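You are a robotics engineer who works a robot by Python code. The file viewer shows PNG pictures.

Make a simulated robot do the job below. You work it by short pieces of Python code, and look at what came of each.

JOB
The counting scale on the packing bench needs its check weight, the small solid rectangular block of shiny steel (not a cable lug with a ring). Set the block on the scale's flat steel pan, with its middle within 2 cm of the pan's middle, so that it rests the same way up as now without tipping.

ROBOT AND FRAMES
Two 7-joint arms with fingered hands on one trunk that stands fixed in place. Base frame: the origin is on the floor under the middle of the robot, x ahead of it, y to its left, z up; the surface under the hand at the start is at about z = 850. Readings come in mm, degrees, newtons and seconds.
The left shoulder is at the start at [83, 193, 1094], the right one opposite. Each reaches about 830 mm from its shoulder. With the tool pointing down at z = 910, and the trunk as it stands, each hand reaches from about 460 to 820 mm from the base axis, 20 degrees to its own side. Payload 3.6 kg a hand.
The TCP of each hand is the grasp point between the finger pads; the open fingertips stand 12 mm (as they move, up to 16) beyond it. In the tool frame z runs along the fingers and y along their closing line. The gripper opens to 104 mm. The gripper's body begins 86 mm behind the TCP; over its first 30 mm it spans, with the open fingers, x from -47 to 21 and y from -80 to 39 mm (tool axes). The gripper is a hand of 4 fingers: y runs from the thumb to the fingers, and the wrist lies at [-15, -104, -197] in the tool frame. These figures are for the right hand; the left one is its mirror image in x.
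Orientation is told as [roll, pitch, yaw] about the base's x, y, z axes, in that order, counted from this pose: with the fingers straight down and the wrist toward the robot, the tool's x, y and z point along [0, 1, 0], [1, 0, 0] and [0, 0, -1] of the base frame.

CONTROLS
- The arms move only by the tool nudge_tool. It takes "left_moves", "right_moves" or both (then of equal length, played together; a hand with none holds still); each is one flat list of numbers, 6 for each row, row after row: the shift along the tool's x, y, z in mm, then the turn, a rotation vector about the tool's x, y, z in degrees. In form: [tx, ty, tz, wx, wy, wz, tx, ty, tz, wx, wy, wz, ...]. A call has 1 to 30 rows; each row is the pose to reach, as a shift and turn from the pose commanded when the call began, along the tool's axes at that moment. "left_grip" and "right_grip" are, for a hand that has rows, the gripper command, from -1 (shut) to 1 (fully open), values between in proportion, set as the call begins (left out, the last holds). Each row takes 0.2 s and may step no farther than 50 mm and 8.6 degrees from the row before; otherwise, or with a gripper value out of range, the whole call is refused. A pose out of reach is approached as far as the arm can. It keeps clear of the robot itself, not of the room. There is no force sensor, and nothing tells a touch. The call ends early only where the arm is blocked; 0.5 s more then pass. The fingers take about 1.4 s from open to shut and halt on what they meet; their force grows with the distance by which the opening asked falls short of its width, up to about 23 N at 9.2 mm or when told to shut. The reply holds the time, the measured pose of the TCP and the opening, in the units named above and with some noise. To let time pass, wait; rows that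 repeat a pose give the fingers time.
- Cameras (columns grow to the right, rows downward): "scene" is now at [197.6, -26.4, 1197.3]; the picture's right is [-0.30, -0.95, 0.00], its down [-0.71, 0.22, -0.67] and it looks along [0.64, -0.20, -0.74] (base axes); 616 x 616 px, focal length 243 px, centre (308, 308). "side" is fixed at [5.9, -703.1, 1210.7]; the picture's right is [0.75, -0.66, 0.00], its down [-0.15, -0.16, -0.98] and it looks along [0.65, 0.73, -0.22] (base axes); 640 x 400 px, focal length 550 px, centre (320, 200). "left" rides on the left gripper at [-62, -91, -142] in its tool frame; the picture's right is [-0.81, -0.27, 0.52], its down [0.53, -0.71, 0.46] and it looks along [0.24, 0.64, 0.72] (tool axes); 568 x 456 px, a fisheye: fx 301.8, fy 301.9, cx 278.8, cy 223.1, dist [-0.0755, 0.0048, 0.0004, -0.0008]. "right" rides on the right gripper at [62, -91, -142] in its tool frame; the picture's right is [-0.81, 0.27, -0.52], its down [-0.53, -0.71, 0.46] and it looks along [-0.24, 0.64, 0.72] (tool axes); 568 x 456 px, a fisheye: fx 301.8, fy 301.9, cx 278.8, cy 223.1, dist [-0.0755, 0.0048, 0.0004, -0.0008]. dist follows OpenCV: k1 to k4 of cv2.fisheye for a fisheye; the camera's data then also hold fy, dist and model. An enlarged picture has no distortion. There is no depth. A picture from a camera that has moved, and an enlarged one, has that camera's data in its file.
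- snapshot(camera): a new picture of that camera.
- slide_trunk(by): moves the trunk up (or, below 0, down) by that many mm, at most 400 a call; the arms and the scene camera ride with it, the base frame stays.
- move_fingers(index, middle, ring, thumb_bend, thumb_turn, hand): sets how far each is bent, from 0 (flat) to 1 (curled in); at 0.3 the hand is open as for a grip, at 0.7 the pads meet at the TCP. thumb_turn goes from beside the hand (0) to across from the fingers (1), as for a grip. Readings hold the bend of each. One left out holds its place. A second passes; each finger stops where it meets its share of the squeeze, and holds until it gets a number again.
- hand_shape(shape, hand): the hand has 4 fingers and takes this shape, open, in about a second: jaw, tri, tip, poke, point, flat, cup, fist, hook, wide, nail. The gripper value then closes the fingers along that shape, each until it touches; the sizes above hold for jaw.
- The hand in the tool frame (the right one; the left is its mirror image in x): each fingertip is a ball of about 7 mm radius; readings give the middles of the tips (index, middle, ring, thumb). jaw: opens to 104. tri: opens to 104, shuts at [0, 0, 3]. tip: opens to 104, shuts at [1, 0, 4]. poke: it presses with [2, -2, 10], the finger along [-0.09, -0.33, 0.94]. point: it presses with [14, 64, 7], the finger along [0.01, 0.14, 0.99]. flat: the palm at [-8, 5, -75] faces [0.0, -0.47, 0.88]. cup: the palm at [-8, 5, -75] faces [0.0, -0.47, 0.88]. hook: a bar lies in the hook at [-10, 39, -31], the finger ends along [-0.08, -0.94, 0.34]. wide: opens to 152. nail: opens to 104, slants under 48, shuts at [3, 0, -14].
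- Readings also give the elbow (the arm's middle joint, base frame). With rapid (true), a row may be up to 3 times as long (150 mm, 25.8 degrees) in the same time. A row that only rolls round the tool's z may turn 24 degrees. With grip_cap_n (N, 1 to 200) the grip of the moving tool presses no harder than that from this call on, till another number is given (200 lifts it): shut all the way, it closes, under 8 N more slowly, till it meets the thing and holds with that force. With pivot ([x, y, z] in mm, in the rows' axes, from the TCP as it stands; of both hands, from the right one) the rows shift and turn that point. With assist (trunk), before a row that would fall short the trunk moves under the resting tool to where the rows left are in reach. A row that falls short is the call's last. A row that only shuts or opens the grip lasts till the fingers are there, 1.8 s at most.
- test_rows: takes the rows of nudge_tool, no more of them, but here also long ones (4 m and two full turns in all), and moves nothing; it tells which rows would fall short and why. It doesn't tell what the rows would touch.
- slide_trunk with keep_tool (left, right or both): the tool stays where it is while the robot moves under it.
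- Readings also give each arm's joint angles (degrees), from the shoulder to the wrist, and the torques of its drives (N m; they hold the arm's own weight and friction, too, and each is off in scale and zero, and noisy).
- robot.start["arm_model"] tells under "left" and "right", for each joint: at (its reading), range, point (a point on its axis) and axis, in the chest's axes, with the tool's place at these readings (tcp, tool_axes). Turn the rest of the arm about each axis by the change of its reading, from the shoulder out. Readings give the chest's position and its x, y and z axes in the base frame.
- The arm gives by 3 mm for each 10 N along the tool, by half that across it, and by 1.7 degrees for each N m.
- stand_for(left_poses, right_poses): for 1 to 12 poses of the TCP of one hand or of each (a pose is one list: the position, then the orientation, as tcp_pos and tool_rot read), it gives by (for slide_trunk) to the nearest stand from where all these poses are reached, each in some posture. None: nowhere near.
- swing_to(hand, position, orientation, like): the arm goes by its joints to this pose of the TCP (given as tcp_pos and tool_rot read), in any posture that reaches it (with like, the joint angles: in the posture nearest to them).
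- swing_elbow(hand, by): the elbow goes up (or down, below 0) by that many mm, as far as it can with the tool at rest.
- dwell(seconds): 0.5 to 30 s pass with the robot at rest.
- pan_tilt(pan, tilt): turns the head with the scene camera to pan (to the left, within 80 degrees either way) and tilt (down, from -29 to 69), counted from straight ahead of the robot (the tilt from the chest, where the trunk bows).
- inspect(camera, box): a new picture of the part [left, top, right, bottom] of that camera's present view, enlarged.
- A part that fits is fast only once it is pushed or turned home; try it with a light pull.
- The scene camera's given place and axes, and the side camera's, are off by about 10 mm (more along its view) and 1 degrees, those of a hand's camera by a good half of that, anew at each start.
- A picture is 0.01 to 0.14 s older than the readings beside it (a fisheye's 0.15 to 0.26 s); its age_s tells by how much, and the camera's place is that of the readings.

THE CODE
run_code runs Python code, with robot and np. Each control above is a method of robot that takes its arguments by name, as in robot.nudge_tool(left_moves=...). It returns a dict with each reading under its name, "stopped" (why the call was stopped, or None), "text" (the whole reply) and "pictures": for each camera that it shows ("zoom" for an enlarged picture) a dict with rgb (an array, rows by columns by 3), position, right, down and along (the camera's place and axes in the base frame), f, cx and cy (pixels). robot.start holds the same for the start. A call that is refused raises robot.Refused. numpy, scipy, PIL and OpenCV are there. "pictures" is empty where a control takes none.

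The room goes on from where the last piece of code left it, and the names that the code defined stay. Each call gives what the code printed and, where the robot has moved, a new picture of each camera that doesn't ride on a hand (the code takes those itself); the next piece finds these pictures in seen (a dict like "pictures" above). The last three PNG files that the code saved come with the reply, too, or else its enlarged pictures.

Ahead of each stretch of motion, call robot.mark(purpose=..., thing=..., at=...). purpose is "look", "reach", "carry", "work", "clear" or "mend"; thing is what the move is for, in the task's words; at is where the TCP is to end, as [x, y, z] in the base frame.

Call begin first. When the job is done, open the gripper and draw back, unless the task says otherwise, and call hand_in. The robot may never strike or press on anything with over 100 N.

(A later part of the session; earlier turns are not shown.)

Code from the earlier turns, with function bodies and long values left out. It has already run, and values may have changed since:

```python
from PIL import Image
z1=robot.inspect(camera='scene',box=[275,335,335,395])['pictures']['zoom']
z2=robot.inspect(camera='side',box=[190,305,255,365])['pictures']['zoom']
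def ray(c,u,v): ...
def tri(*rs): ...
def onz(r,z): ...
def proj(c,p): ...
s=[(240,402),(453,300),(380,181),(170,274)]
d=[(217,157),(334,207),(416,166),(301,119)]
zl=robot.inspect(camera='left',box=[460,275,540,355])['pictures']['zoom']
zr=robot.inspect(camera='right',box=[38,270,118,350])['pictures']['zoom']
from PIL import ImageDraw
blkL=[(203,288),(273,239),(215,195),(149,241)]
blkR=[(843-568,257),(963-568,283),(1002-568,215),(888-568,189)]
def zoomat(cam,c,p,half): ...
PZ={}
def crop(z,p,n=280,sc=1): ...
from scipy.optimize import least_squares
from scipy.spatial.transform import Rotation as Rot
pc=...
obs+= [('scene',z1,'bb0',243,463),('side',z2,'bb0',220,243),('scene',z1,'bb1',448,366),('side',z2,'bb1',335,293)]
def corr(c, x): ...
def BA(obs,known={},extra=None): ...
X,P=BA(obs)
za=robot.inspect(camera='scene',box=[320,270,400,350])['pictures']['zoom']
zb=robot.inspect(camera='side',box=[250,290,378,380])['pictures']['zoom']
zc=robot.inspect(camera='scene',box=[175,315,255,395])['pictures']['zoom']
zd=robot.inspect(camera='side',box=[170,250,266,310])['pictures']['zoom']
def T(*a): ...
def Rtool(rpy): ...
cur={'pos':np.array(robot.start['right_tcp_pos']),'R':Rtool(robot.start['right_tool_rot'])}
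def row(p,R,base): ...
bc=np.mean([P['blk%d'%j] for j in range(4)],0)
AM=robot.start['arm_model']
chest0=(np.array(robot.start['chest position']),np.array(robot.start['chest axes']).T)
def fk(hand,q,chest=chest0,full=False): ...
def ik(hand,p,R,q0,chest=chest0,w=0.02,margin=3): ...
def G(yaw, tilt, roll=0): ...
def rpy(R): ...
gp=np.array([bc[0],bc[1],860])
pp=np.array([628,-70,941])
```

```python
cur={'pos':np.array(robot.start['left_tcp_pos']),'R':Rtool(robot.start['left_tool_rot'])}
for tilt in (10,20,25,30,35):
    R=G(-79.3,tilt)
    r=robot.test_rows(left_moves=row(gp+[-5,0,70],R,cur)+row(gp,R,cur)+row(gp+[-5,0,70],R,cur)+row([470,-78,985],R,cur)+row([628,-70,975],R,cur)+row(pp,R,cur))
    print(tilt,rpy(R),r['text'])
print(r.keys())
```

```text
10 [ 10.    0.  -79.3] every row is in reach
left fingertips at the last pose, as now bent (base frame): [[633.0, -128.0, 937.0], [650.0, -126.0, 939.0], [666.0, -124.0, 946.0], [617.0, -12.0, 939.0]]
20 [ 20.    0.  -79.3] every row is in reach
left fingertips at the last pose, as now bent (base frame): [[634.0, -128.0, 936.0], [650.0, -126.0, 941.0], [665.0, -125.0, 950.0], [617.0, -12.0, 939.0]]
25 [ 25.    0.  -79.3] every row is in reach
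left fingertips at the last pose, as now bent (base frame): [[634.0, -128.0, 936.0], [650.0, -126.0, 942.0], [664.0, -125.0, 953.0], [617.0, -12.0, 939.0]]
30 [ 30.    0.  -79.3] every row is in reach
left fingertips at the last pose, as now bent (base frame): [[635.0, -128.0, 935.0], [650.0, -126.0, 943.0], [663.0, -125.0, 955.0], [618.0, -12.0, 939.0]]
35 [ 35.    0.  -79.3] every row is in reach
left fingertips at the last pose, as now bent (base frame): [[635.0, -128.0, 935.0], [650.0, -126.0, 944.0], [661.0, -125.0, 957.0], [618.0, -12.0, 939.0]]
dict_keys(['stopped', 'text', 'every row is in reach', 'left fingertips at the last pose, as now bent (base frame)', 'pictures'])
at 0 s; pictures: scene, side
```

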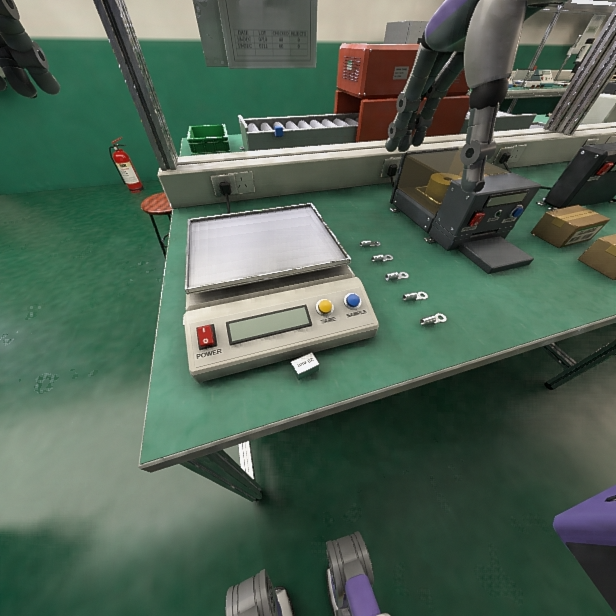

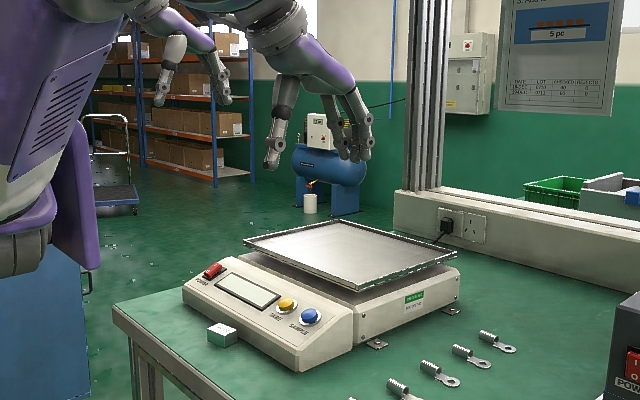

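```python
robot.mark(purpose='reach',thing='check weight (steel block)',at=[373,-83,860])
r=robot.hand_shape(shape='tip',hand='left');print(r['text'])
a=robot.inspect(camera='side',box=[130,0,260,130])['pictures']['zoom']
b=robot.snapshot(camera='left')['pictures']['left']
Image.fromarray(a['rgb']).save('a.png');Image.fromarray(b['rgb']).save('b.png')
```

```text
clock: 0.9
left_tcp_pos: [445.4, 94.8, 1177.0]
left_tool_rot: [-0.1, 0.0, 0.1]
left_gripper_width: 102.6
left_shape: tip
left_bend: [0.31, 0.9, 0.92, 0.3, 0.97]
left_fingertips: [[-1.9, 57.3, 3.1], [9.6, -4.5, -42.1], [24.7, -6.9, -51.4], [0.0, -58.7, 2.0]]
left_joint angles: [150.4, 36.7, -65.2, 110.7, 89.4, -110.5, 72.4]
left_joint torques: [13.09, -1.36, 5.85, -3.55, -0.39, 0.34, -0.09]
left_elbow: [313.2, 357.2, 1226.8]
right_tcp_pos: [420.8, -222.1, 1122.5]
right_tool_rot: [0.0, 0.0, 0.1]
right_gripper_width: 103.7
right_shape: jaw
right_bend: [0.3, 0.3, 0.3, 0.3, 0.97]
right_fingertips: [[6.0, 58.2, 3.0], [-10.7, 58.4, 4.3], [-28.0, 59.2, -0.6], [-0.4, -58.4, 1.6]]
right_joint angles: [34.4, 127.5, 31.5, 125.4, -69.9, 65.4, -127.8]
right_joint torques: [6.42, 6.14, 4.64, -2.87, -0.53, -0.37, 0.1]
right_elbow: [102.2, -433.6, 1293.2]
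trunk travel left (down, up): [-325.0, 211.0]
chest position: [65.2, 0.1, 1104.9]
chest axes: [[0.8388, 0.0, -0.5444], [0.0, 1.0, 0.0], [0.5444, 0.0, 0.8388]]
head pan, tilt: [-17.3, 47.9]
at 1 s; pictures: scene, side, a.png, b.png
```

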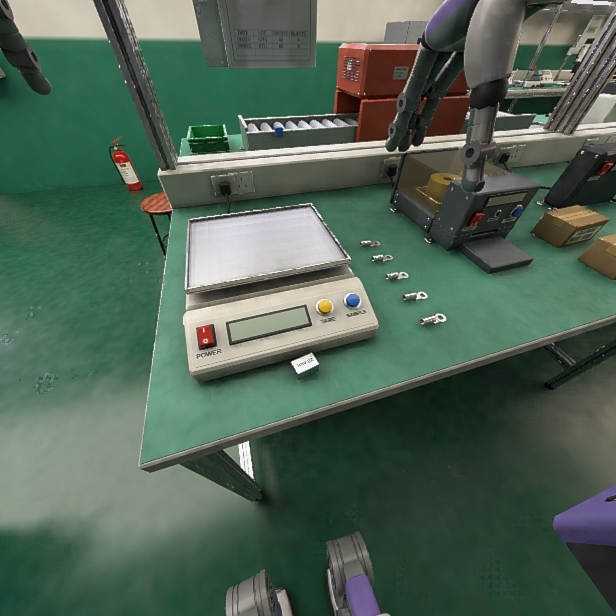

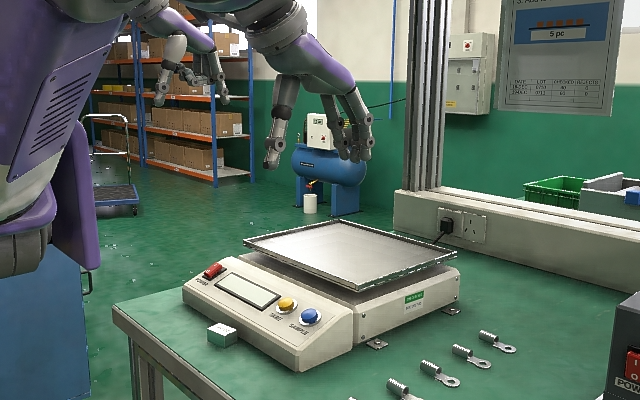

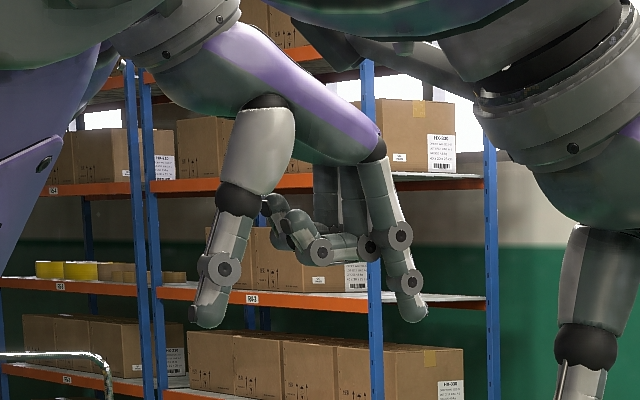

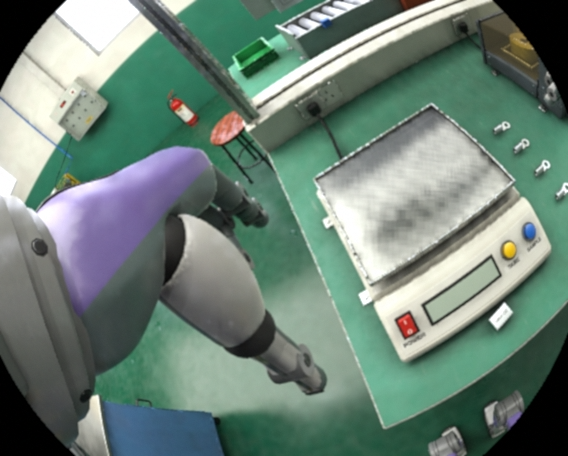

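```python
cur={'pos':np.array([445.4,94.9,1177.0]),'R':Rtool([-0.05,0,0.05])}
def bez(pts,t):
    pts=[np.array(p,float) for p in pts]
    while len(pts)>1: pts=[a*(1-t)+b*t for a,b in zip(pts[:-1],pts[1:])]
    return pts[0]
def plan(ctrl,R1,n,rot_end=1.0,ease=0.6):
    rv=Rot.from_matrix(R1@cur['R'].T).as_rotvec();rows=[];prev=(cur['pos'],cur['R']);mx=[0,0]
    sm=lambda t:(1-ease)*t+ease*(3*t*t-2*t**3)
    for i in range(1,n+1):
        t=i/n;p=bez([cur['pos']]+ctrl,sm(t));R=Rot.from_rotvec(rv*sm(min(1,t/rot_end))).as_matrix()@cur['R']
        mx=[max(mx[0],np.linalg.norm(p-prev[0])),max(mx[1],np.degrees(Rot.from_matrix(R@prev[1].T).magnitude()))]
        prev=(p,R);rows+=row(p,R,cur)
    print('max step',np.round(mx,1))
    return [float(x) for x in rows],prev
def go(rows,end,**kw):
    r=robot.nudge_tool(left_moves=rows,**kw)
    cur['pos'],cur['R']=end
    print('stopped',r['stopped']);print('aim',end[0],rpy(end[1]))
    for k in r:
        if k.startswith('left') or k in('chest position','clock'): print(k,r[k])
    return r
Rg=G(-79.3,25)
pre=np.array([368,-83,908.])
rows,end=plan([[410,0,1080],[362,-83,985],pre],Rg,14,rot_end=0.95)
t=robot.test_rows(left_moves=rows);print(t['text'])
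if 'every row is in reach' in t['text']:
    r=go(rows,end,left_grip=0.12)
    L1=robot.snapshot(camera='left')['pictures']['left']
    Image.fromarray(L1['rgb']).resize((1136,912),Image.LANCZOS).save('b.png')
```

```text
max step [34.   8.1]
every row is in reach
left fingertips at the last pose, as now bent (base frame): [[379.0, -141.0, 905.0], [358.0, -82.0, 950.0], [367.0, -77.0, 965.0], [357.0, -26.0, 906.0]]
stopped None
aim [368. -83. 908.] [ 25.    0.  -79.3]
clock 4.1
left_tcp_pos [365.7, -83.9, 907.0]
left_tool_rot [24.9, -0.1, -79.0]
left_gripper_width 57.5
left_shape tip
left_bend [0.47, 0.93, 0.95, 0.48, 1.0]
left_fingertips [[-0.1, 35.8, 4.0], [9.4, -3.7, -47.4], [24.5, -6.7, -55.1], [0.2, -37.3, 2.9]]
left_joint angles [125.8, 20.5, -93.0, 137.9, 48.2, -72.2, 37.9]
left_joint torques [13.11, 0.17, 7.28, -0.49, -0.48, 0.34, -0.03]
left_elbow [384.9, 275.8, 1108.4]
left joints allow a turn about the tool's z of [130.0, -50.0]
chest position [66.0, 0.2, 1105.6]
at 4 s; pictures: scene, side, b.png
```

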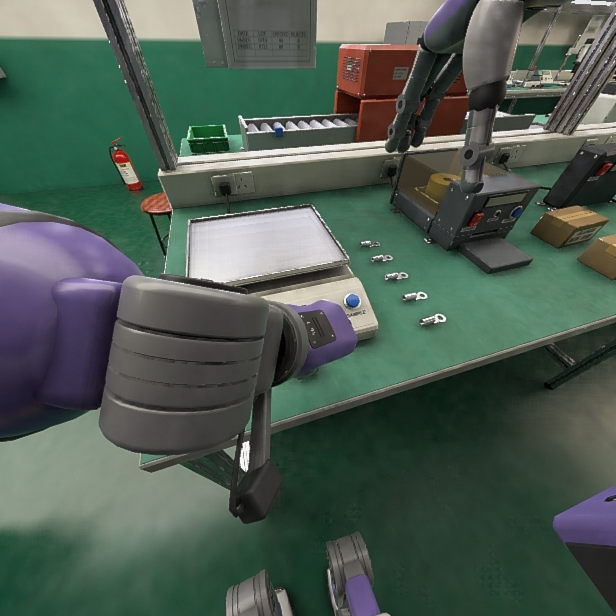

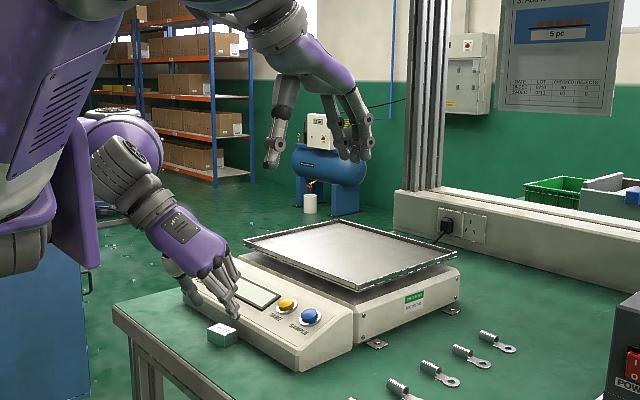

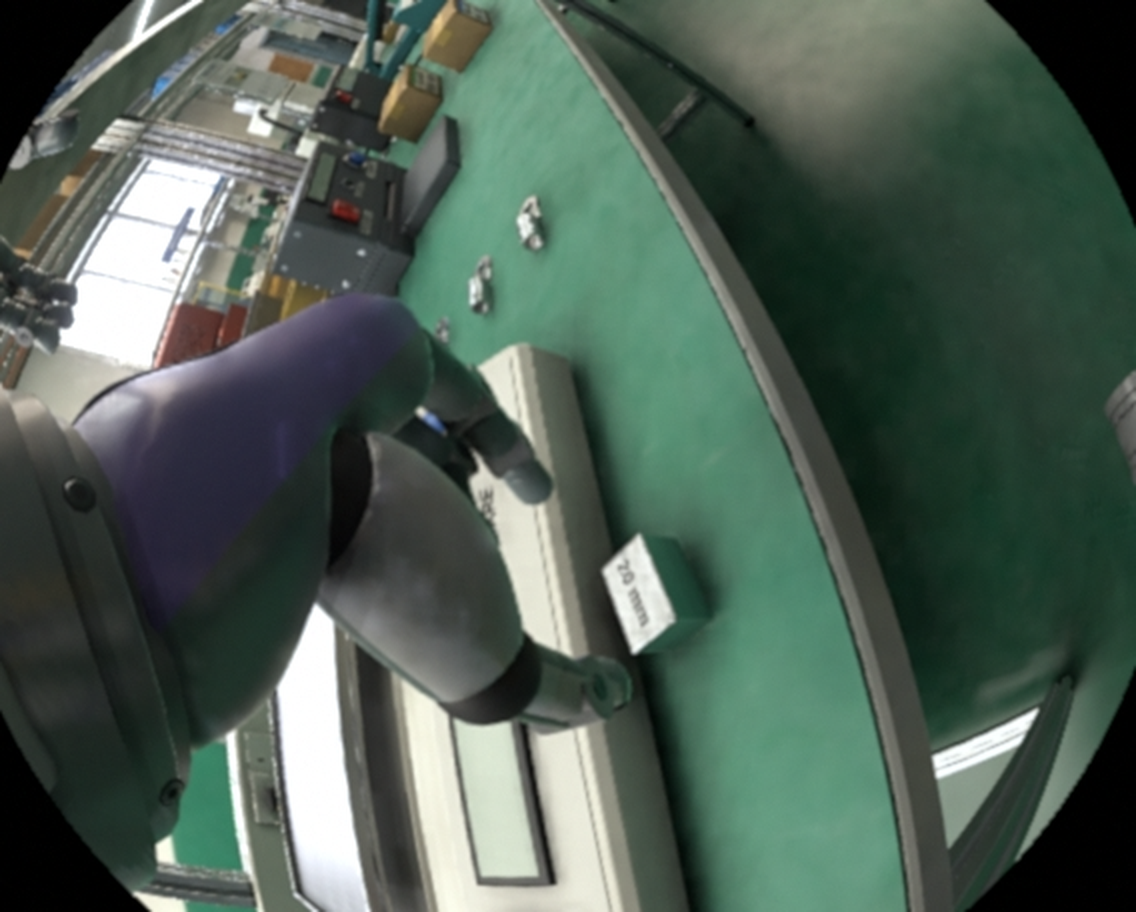

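```python
tcp=np.array(r['left_tcp_pos']);Rm=Rtool(r['left_tool_rot'])
tips=[tcp+Rm@np.array(t) for t in r['left_fingertips']];print(np.array(tips))
h1=robot.inspect(camera='left',box=[240,220,370,370])['pictures']['zoom']
s1=robot.inspect(camera='side',box=[170,270,274,360])['pictures']['zoom']
r1=robot.inspect(camera='right',box=[38,270,118,350])['pictures']['zoom']
def ann(z,key,pts,sc=2,rad=None):
    im=Image.fromarray(z['rgb']).resize((z['rgb'].shape[1]*sc,z['rgb'].shape[0]*sc),Image.LANCZOS);dr=ImageDraw.Draw(im)
    c=corr(z,X[key])
    for p,rr in pts:
        u,v=(proj(c,p)+0.0)*sc
        k=max(2,rr*c['f']/((p-c['position'])@c['along'])*sc)
        dr.ellipse([u-k,v-k,u+k,v+k],outline=(255,0,0))
    return im
pts=[(P[n],0) for n in P if n[0]=='b']+[(tips[0],7),(tips[3],7)]
ann(h1,'left',pts).save('a.png');ann(s1,'side',pts).save('b.png');ann(r1,'right',pts).save('c.png')
print({a:b for a,b in h1.items() if a!='rgb'})
```

```text
[[ 374.1 -118.7  903.4]
 [ 353.8  -82.4  953.9]
 [ 363.4  -77.4  967.3]
 [ 360.   -47.   904.4]]
{'position': array([ 235.7,  -15.9, 1010.9]), 'right': array([-0.6,  0.2, -0.8]), 'down': array([ 0.5,  0.8, -0.2]), 'along': array([ 0.6, -0.5, -0.6]), 'f': 984.9, 'cx': 181.6, 'cy': 10.4, 'age_s': 0.181}
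at 4 s; pictures: a.png, b.png, c.png
```

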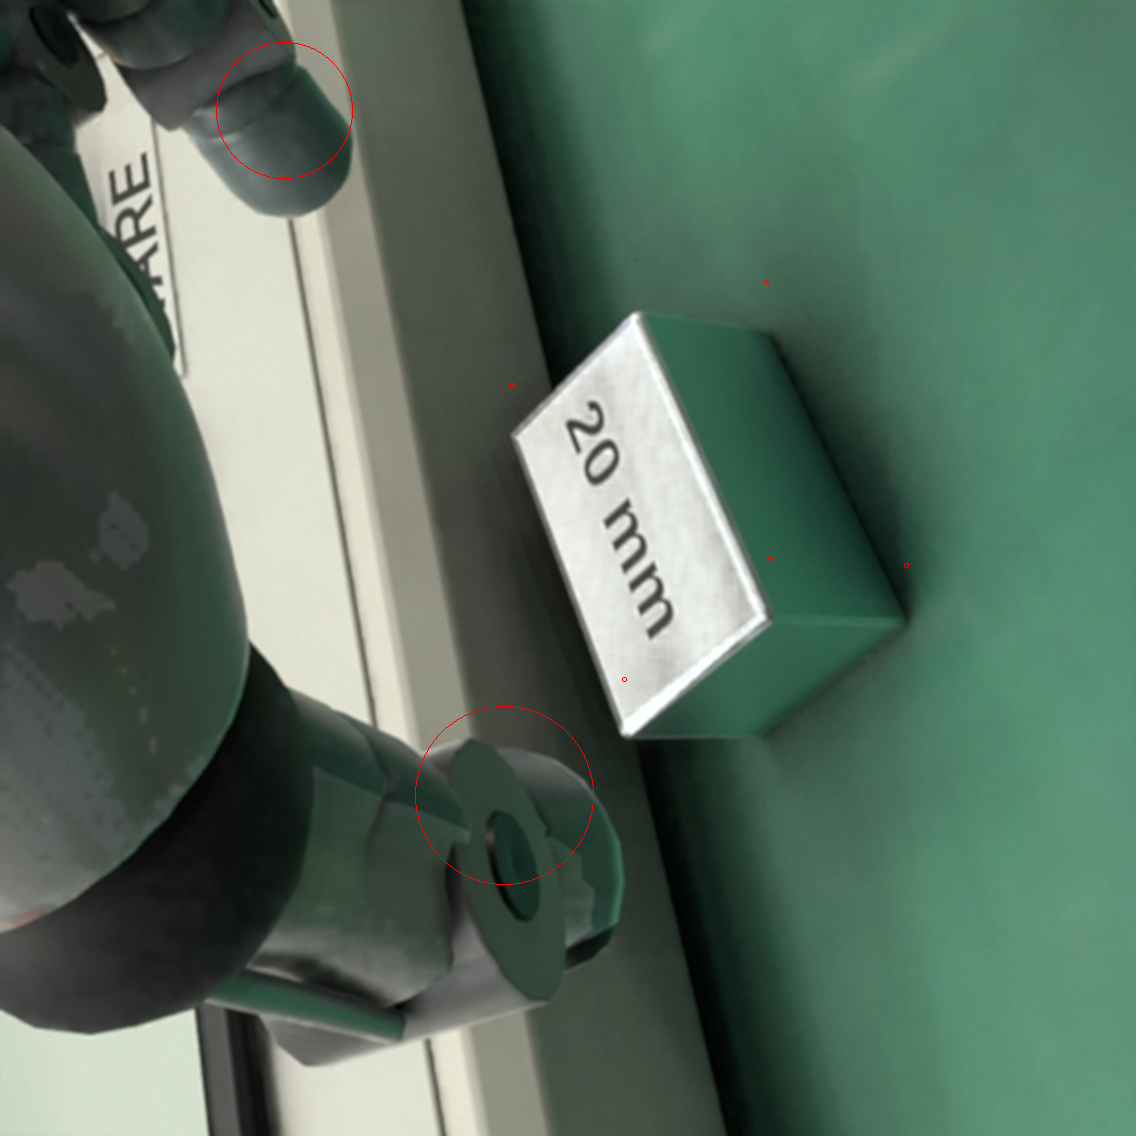

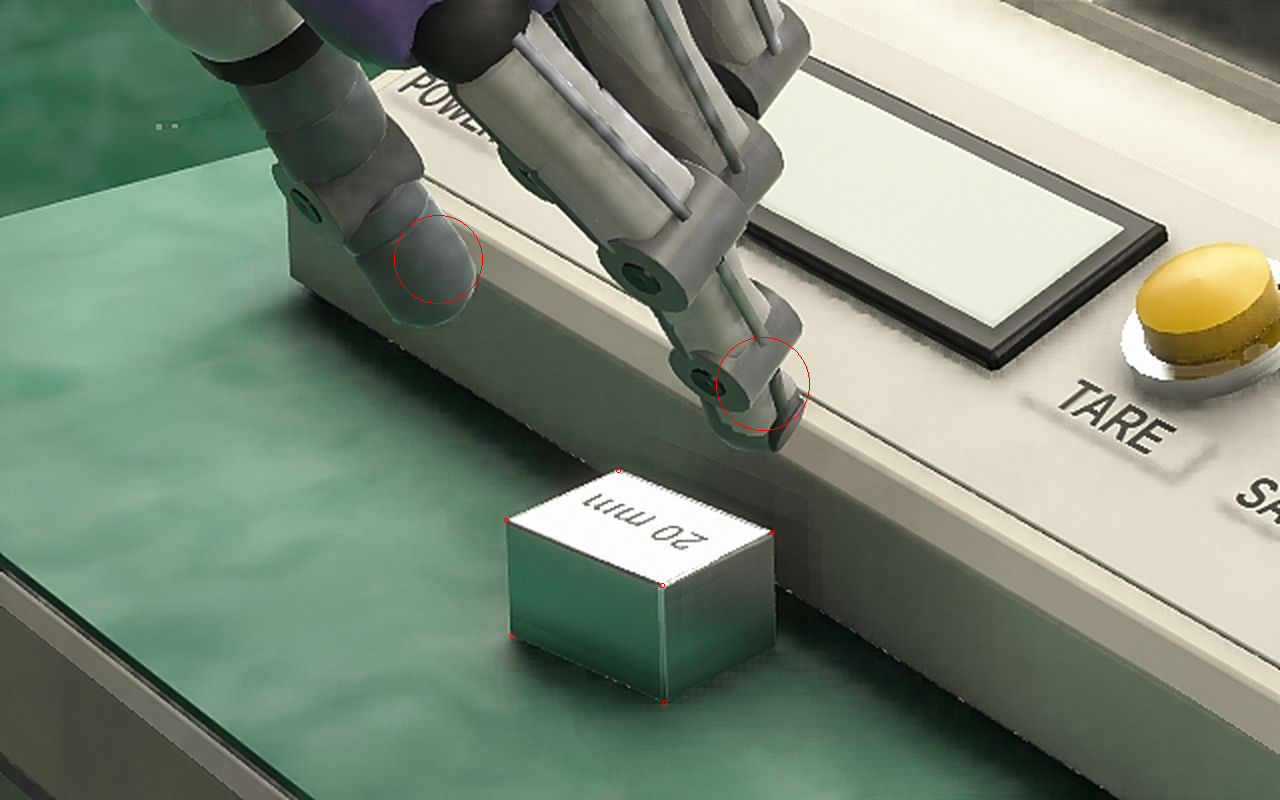

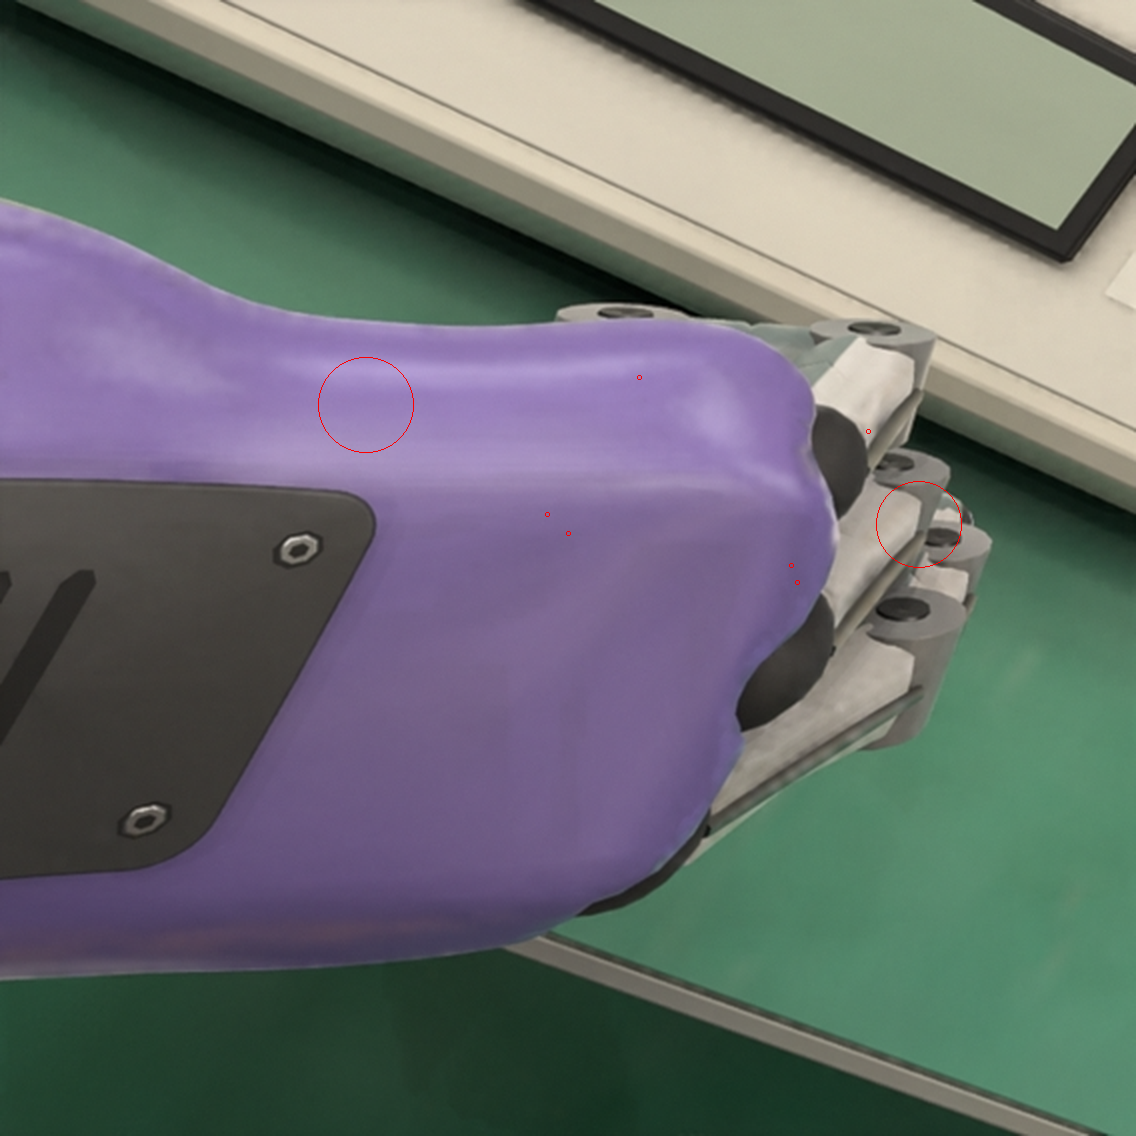

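```python
obs2=list(obs)
for n,uv in {'blk0':(771,617),'blk1':(638,311),'blk2':(511,436),'blk3':(625,739),'bb0':(906,622),'bb1':(769,333)}.items():
    obs2.append(('left',h1,n,uv[0]/2,uv[1]/2))
for n,uv in {'blk0':(506,521),'blk1':(663,586),'blk2':(773,532),'blk3':(619,470)}.items():
    obs2.append(('side',s1,n,uv[0]/2,uv[1]/2))
obs2+=[('left',h1,'idx',288/2,151/2),('left',h1,'thb',527/2,845/2),('side',s1,'idx',757/2,405/2),('side',s1,'thb',428/2,279/2)]
X2,P2=BA(obs2,known={'idx':tips[0],'thb':tips[3]})
# relative check: tips triangulated with the same cameras
for n in('idx','thb'):
    print(n,tri(*[ray(corr(o[1],X2[o[0]]),o[3],o[4]) for o in obs2 if o[2]==n]))
print(np.mean([P2['blk%d'%j] for j in range(4)],0),np.mean([P2['pan%d'%j] for j in range(4)],0))
```

```text
cost 9.914946834340917
left [-1.27, -3.4, 1.33, 0.18, -0.04, 0.01]
right [-1.02, -3.9, 1.88, 0.01, 0.11, 0.16]
scene [0.19, -1.26, -0.15, 0.06, 0.39, -0.23]
side [-2.97, -0.38, 0.94, 0.25, 0.12, -0.39]
bb0 [361.9 -65.8 848.8] [0.8 0.8 1. ]
bb1 [ 368.1 -100.2  848.6] [0.8 0.8 0.9]
blk0 [361.7 -65.7 868.4] [0.7 0.7 0.9]
blk1 [ 368.3 -100.6  868.3] [0.8 0.8 0.9]
blk2 [391.1 -96.3 868.4] [0.8 0.8 0.9]
blk3 [384.6 -61.4 868.4] [0.7 0.7 0.9]
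pan0 [516.1  71.  936.4] [1.  0.8 1.1]
pan1 [ 515.1 -208.   936.3] [1.1 1.2 1. ]
pan2 [ 744.4 -209.   936.1] [1.9 1.7 1.1]
pan3 [746.2  70.3 936.4] [1.9 1.5 1.2]
idx (array([ 375.5, -118.3,  903. ]), [np.float64(1.1233862246423976), np.float64(1.1233862246422568)])
thb (array([360.5, -46.7, 903.8]), [np.float64(0.5757474995659143), np.float64(0.5757474995656899)])
[376.4 -81.  868.4] [630.4 -68.9 936.3]
at 4 s; pictures: none, as the robot has not moved
```

```python
sn=robot.snapshot(camera='left');print(sn['text'])
c=sn['pictures']['left'];print('tcp from cam',c['position']-Rm@np.array([-62,-91,-142.]), L1['position']-Rm@np.array([-62,-91,-142.]))
gp=np.array([375.0,-82.0,864.6])
robot.mark(purpose='reach',thing='check weight (steel block)',at=[float(v) for v in gp])
rows,end=plan([[374.5,-82,890],gp],Rg,5,ease=0.7)
r=go(rows,end)
tcp=np.array(r['left_tcp_pos']);Rm=Rtool(r['left_tool_rot'])
tips=[tcp+Rm@np.array(t) for t in r['left_fingertips']];print(np.array(tips))
X=X2;P=P2
h2=robot.inspect(camera='left',box=[200,190,350,390])['pictures']['zoom']
s2=robot.inspect(camera='side',box=[170,280,274,360])['pictures']['zoom']
pts=[(P[n],0) for n in P if n[0]=='b']+[(tips[0],7),(tips[3],7)]
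ann(h2,'left',pts).save('a.png');ann(s2,'side',pts).save('b.png')
```

```text
taken
tcp from cam [367.  -83.3 908.4] [367.  -83.3 908.4]
max step [11.7  0. ]
stopped None
aim [375.  -82.  864.6] [ 25.    0.  -79.3]
clock 5.5
left_tcp_pos [373.7, -82.8, 864.9]
left_tool_rot [24.9, -0.2, -78.9]
left_gripper_width 57.5
left_shape tip
left_bend [0.47, 0.93, 0.95, 0.48, 1.0]
left_fingertips [[-0.1, 35.8, 4.0], [9.4, -3.7, -47.4], [24.5, -6.7, -55.1], [0.2, -37.3, 2.9]]
left_joint angles [119.9, 21.2, -98.0, 136.2, 39.5, -70.3, 37.3]
left_joint torques [13.28, 0.21, 7.18, 0.42, -0.47, 0.22, -0.05]
left_elbow [383.8, 277.5, 1074.7]
left joints allow a turn about the tool's z of [170.0, -50.0]
chest position [66.0, 0.2, 1105.6]
[[ 382.2 -117.6  861.4]
 [ 361.7  -81.2  911.8]
 [ 371.4  -76.2  925.2]
 [ 367.9  -45.9  862.2]]
at 6 s; pictures: scene, side, a.png, b.png
```

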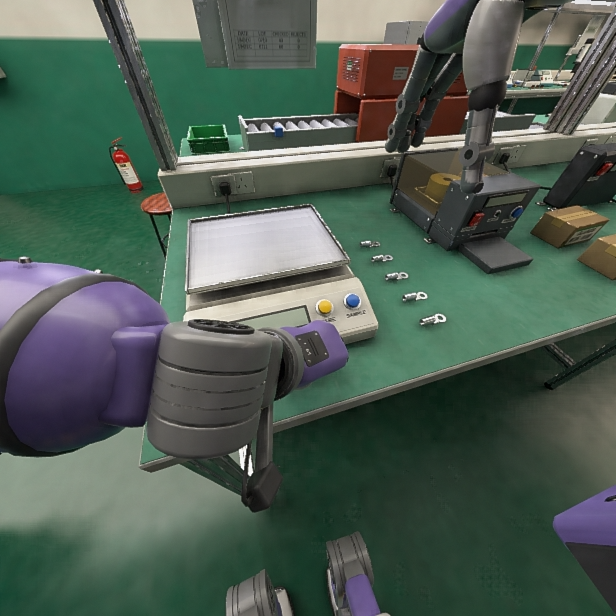

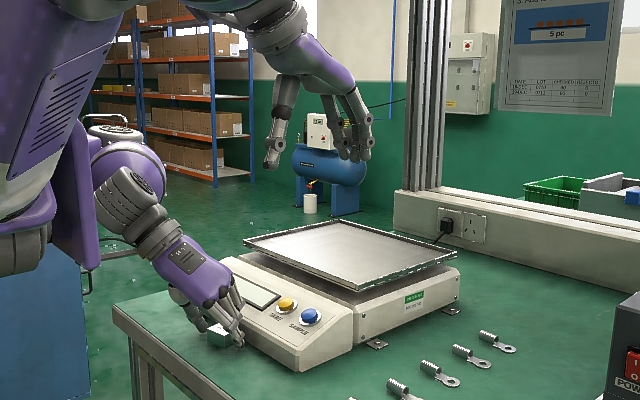

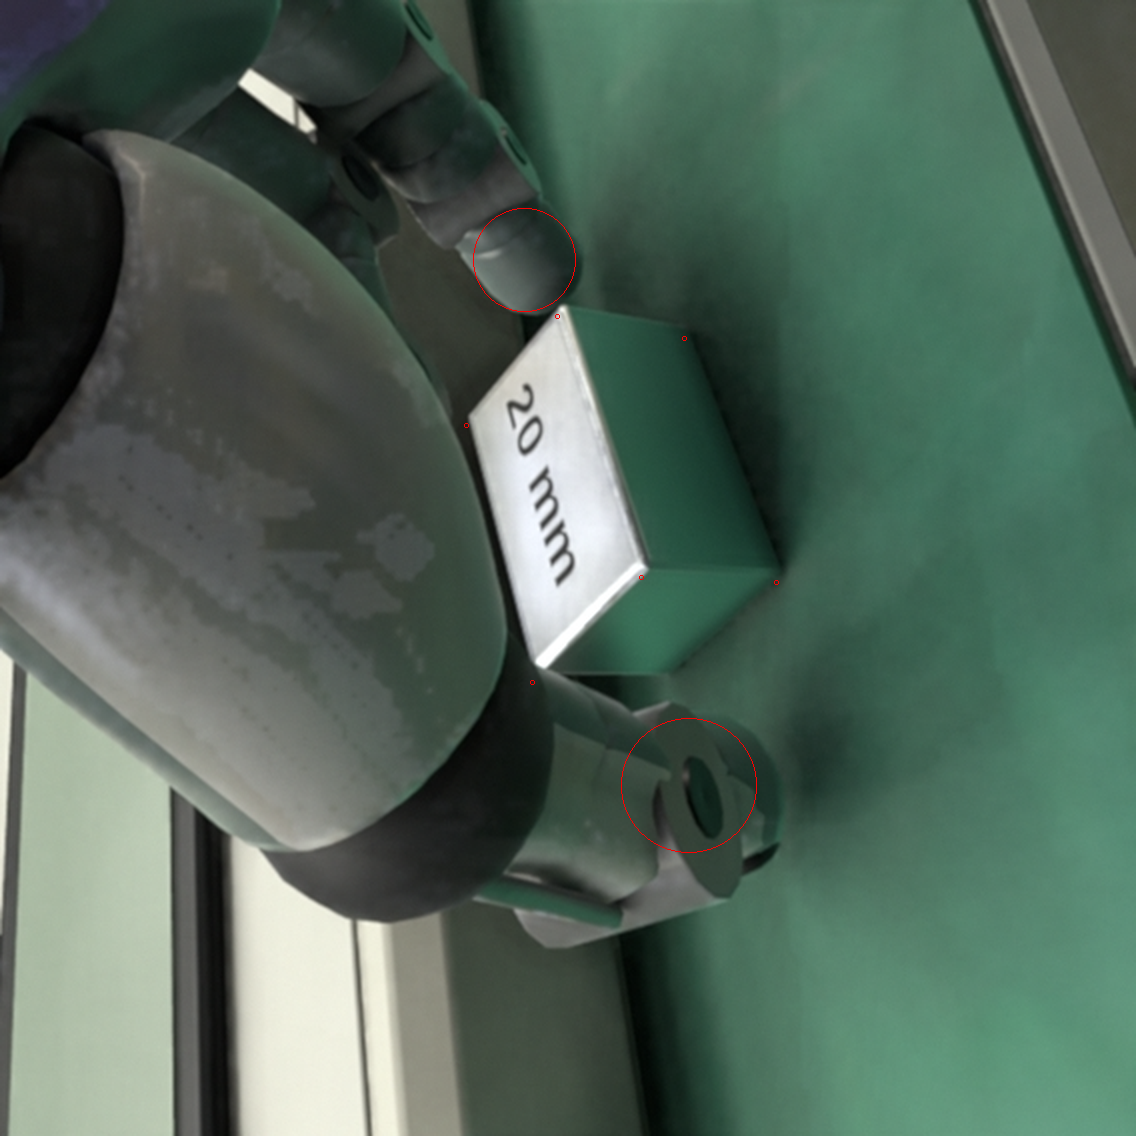

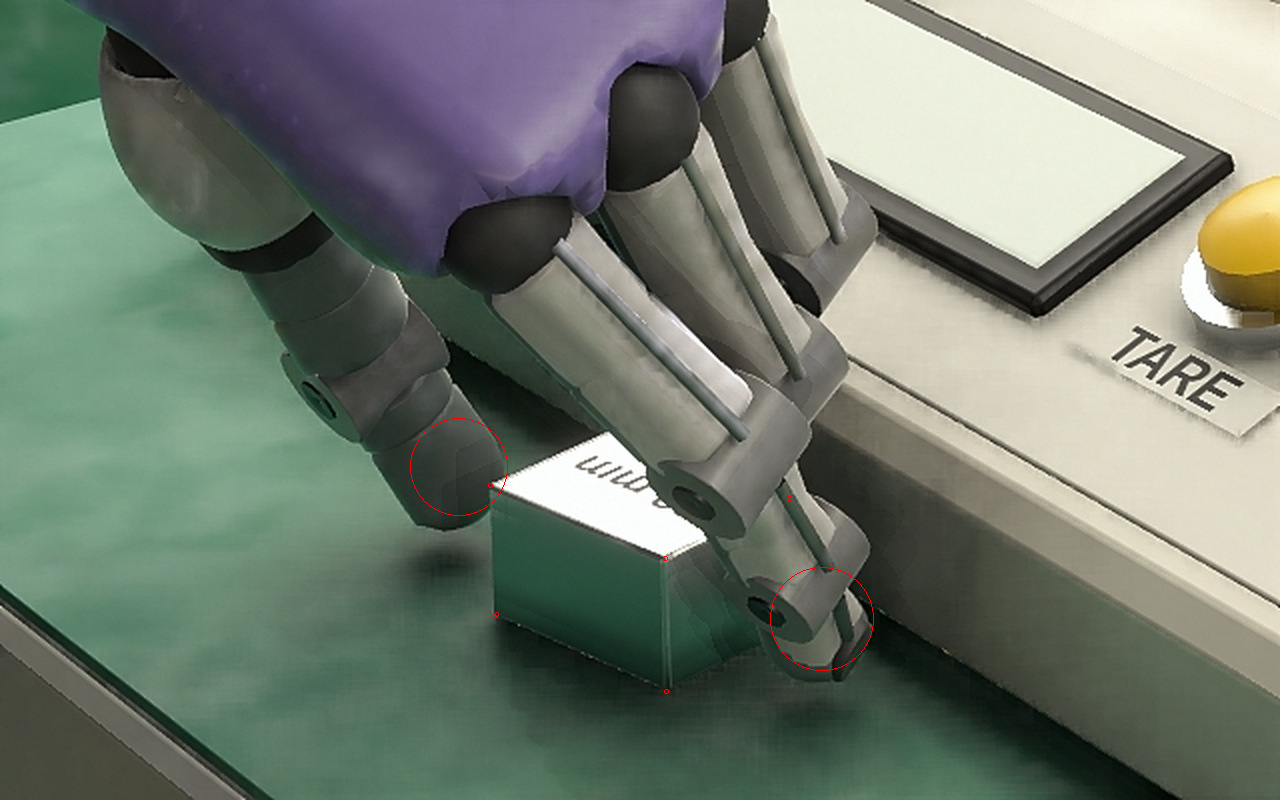

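```python
r=go([0.,0,0,0,0,0],(cur['pos'],cur['R']),left_grip=-1,grip_cap_n=14)
tcp=np.array(r['left_tcp_pos']);Rm=Rtool(r['left_tool_rot'])
tips=[tcp+Rm@np.array(t) for t in r['left_fingertips']];print(np.array(tips))
h3=robot.inspect(camera='left',box=[200,190,350,390])['pictures']['zoom']
s3=robot.inspect(camera='side',box=[170,280,274,360])['pictures']['zoom']
pts=[(P[n],0) for n in P if n[0]=='b']+[(tips[0],7),(tips[3],7)]
ann(h3,'left',pts).save('a.png');ann(s3,'side',pts).save('b.png')
```

```text
stopped None
aim [375.  -82.  864.6] [ 25.    0.  -79.3]
clock 7.6
left_tcp_pos [373.6, -82.8, 864.9]
left_tool_rot [24.9, -0.3, -78.9]
left_gripper_width 31.3
left_shape tip
left_bend [0.58, 0.97, 0.99, 0.57, 1.0]
left_fingertips [[-0.3, 21.8, 3.7], [9.0, -4.1, -53.3], [24.6, -7.4, -61.5], [0.6, -23.0, 2.7]]
left_joint angles [119.9, 21.2, -98.0, 136.3, 39.5, -70.3, 37.3]
left_joint torques [13.17, -0.2, 7.21, 0.08, -0.61, 0.26, -0.12]
left_elbow [383.8, 277.5, 1074.7]
left joints allow a turn about the tool's z of [170.0, -50.0]
chest position [66.0, 0.2, 1105.6]
[[ 379.1 -104.   861.5]
 [ 358.7  -81.3  917. ]
 [ 368.6  -75.9  931. ]
 [ 370.8  -59.9  862.6]]
at 8 s; pictures: scene, side, a.png, b.png
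```

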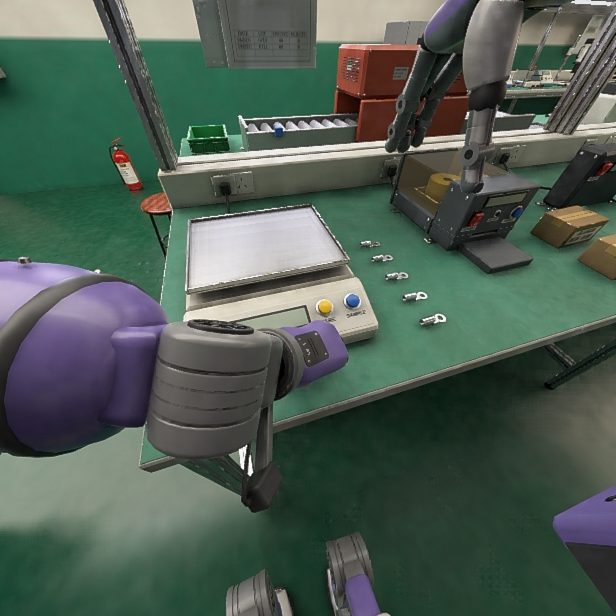

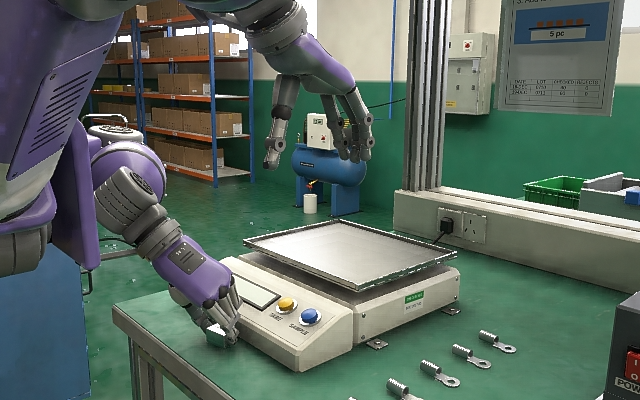

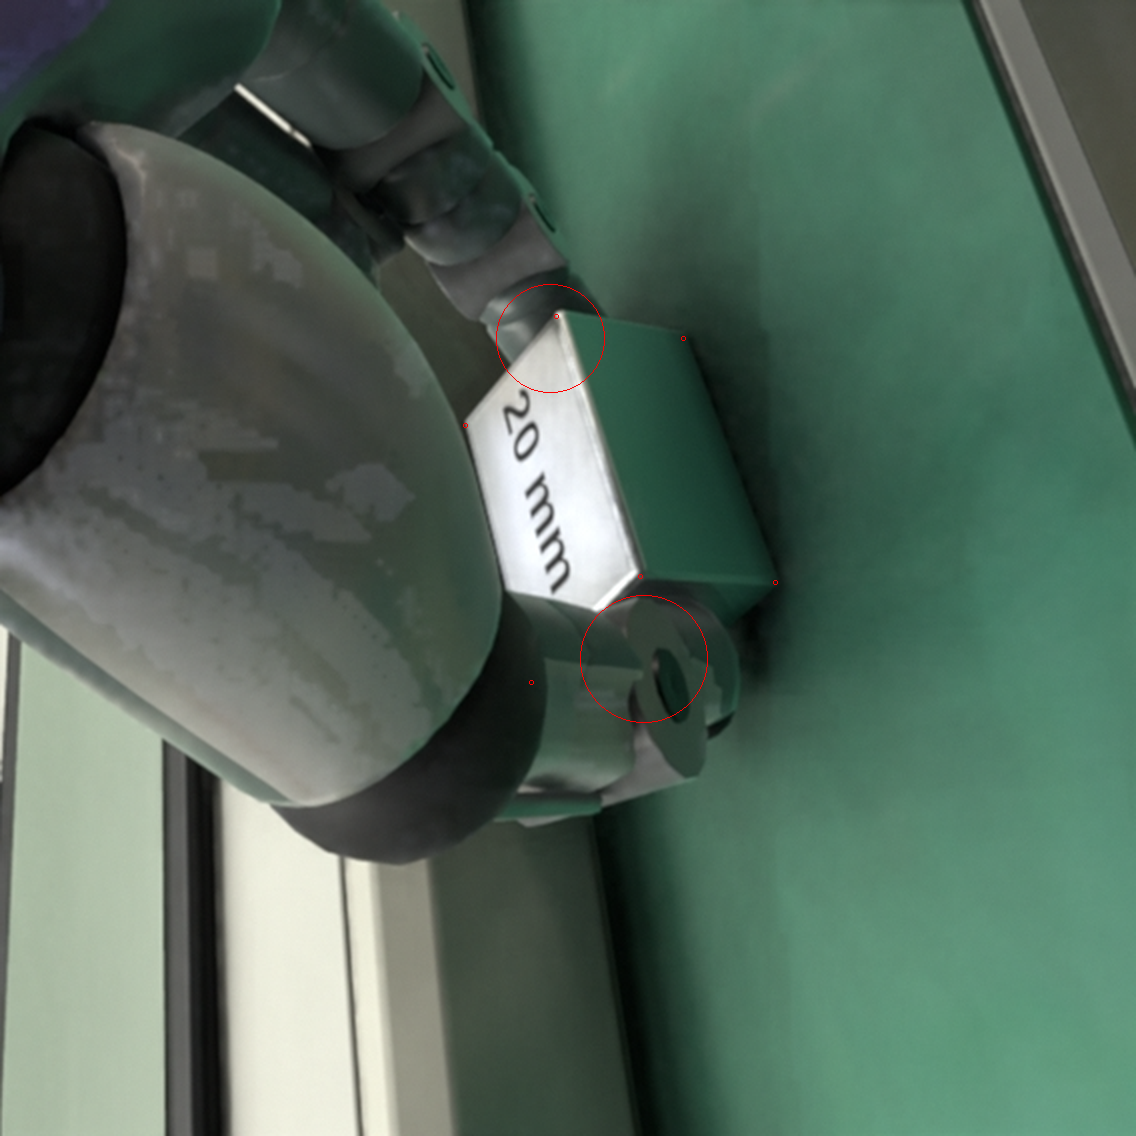

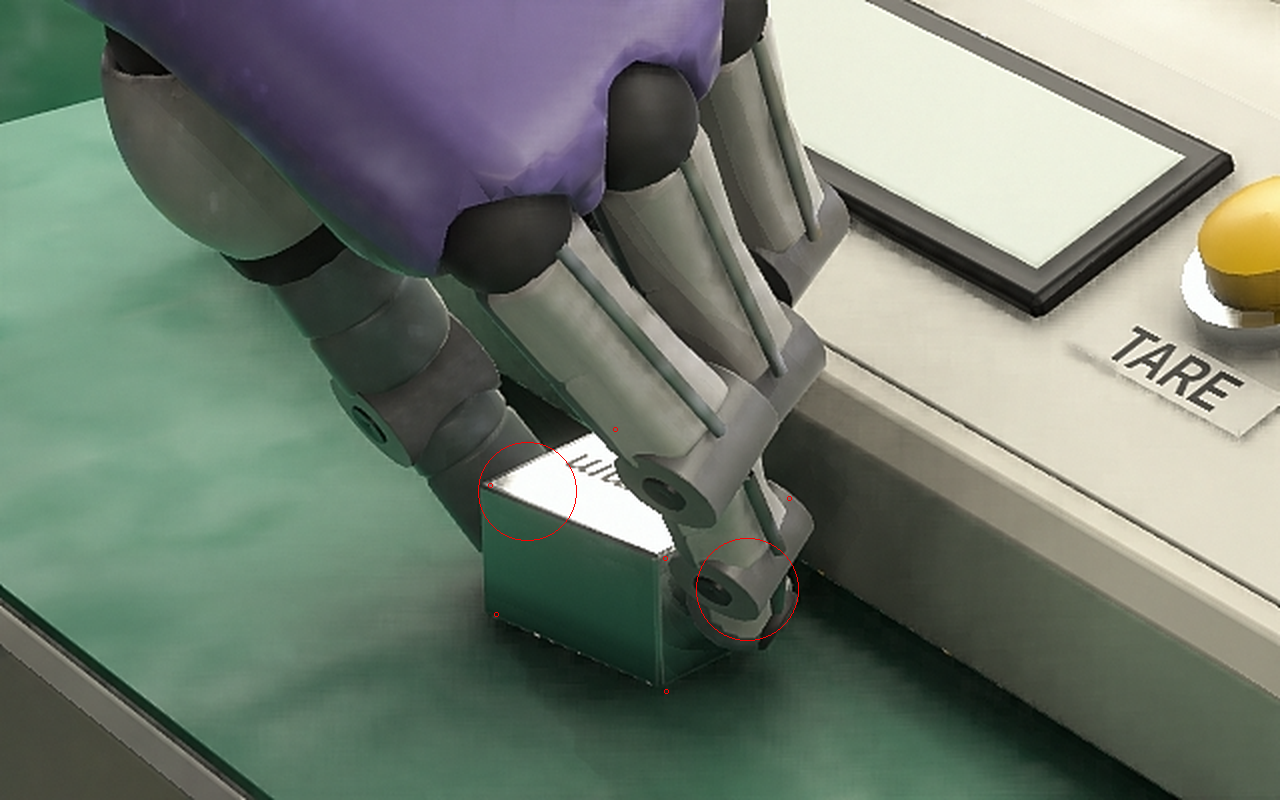

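```python
robot.mark(purpose='carry',thing='check weight (steel block)',at=[628.5,-70.5,945.5])
hov=np.array([628.5,-70.5,962.])
ctrl=[[368,-82,975],[420,-80,1030],[625,-71,1015],hov]
print(np.array([bez([cur['pos']]+ctrl,t) for t in np.linspace(0,1,16)]))
rows,end=plan(ctrl,Rg,18,ease=0.85)
t=robot.test_rows(left_moves=rows);print(t['text'])
if 'every row is in reach' in t['text']:
    r=go(rows,end)
    tcp=np.array(r['left_tcp_pos']);Rm=Rtool(r['left_tool_rot'])
    tips=[tcp+Rm@np.array(t) for t in r['left_fingertips']];print(np.array(tips))
    h4=robot.inspect(camera='left',box=[200,190,350,390])['pictures']['zoom']
    s4=robot.inspect(camera='side',box=[300,195,404,275])['pictures']['zoom']
    pts=[(tips[0],7),(tips[3],7),(np.array([630.4,-68.9,929.1]),0)]
    ann(h4,'left',pts).save('a.png');ann(s4,'side',pts).save('b.png')
```

```text
[[ 375.   -82.   864.6]
 [ 374.8  -81.9  892.5]
 [ 378.3  -81.7  917.4]
 [ 385.9  -81.4  939.2]
 [ 397.6  -80.9  957.9]
 [ 413.4  -80.2  973.3]
 [ 433.   -79.3  985.5]
 [ 456.   -78.3  994.6]
 [ 481.5  -77.2 1000.5]
 [ 508.7  -76.  1003.3]
 [ 536.5  -74.8 1003.2]
 [ 563.4  -73.6 1000.1]
 [ 588.   -72.5  994.3]
 [ 608.4  -71.5  985.9]
 [ 622.6  -70.8  975.1]
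 [ 628.5  -70.5  962. ]]
max step [32.1  0. ]
every row is in reach
left fingertips at the last pose, as now bent (base frame): [[634.0, -92.0, 958.0], [614.0, -70.0, 1014.0], [624.0, -65.0, 1028.0], [625.0, -48.0, 959.0]]
stopped None
aim [628.5 -70.5 962. ] [ 25.    0.  -79.3]
clock 11.7
left_tcp_pos [628.1, -70.4, 962.8]
left_tool_rot [24.9, -0.2, -78.9]
left_gripper_width 30.5
left_shape tip
left_bend [0.58, 1.0, 1.0, 0.58, 1.0]
left_fingertips [[0.8, 22.3, 4.1], [8.6, -1.4, -58.6], [25.9, -3.6, -66.6], [1.5, -22.6, 3.2]]
left_joint angles [127.1, 18.3, -85.2, 81.6, 81.1, -54.2, -20.6]
left_joint torques [18.85, 0.28, 8.79, -0.58, -0.01, 0.95, -0.08]
left_elbow [388.4, 264.5, 1114.8]
left joints allow a turn about the tool's z of [60.0, -140.0]
chest position [67.4, -0.1, 1101.8]
[[ 634.8  -91.8  959.5]
 [ 611.2  -72.1 1019.6]
 [ 622.9  -67.5 1034.1]
 [ 626.4  -47.7  960.5]]
at 12 s; pictures: scene, side, a.png, b.png
```

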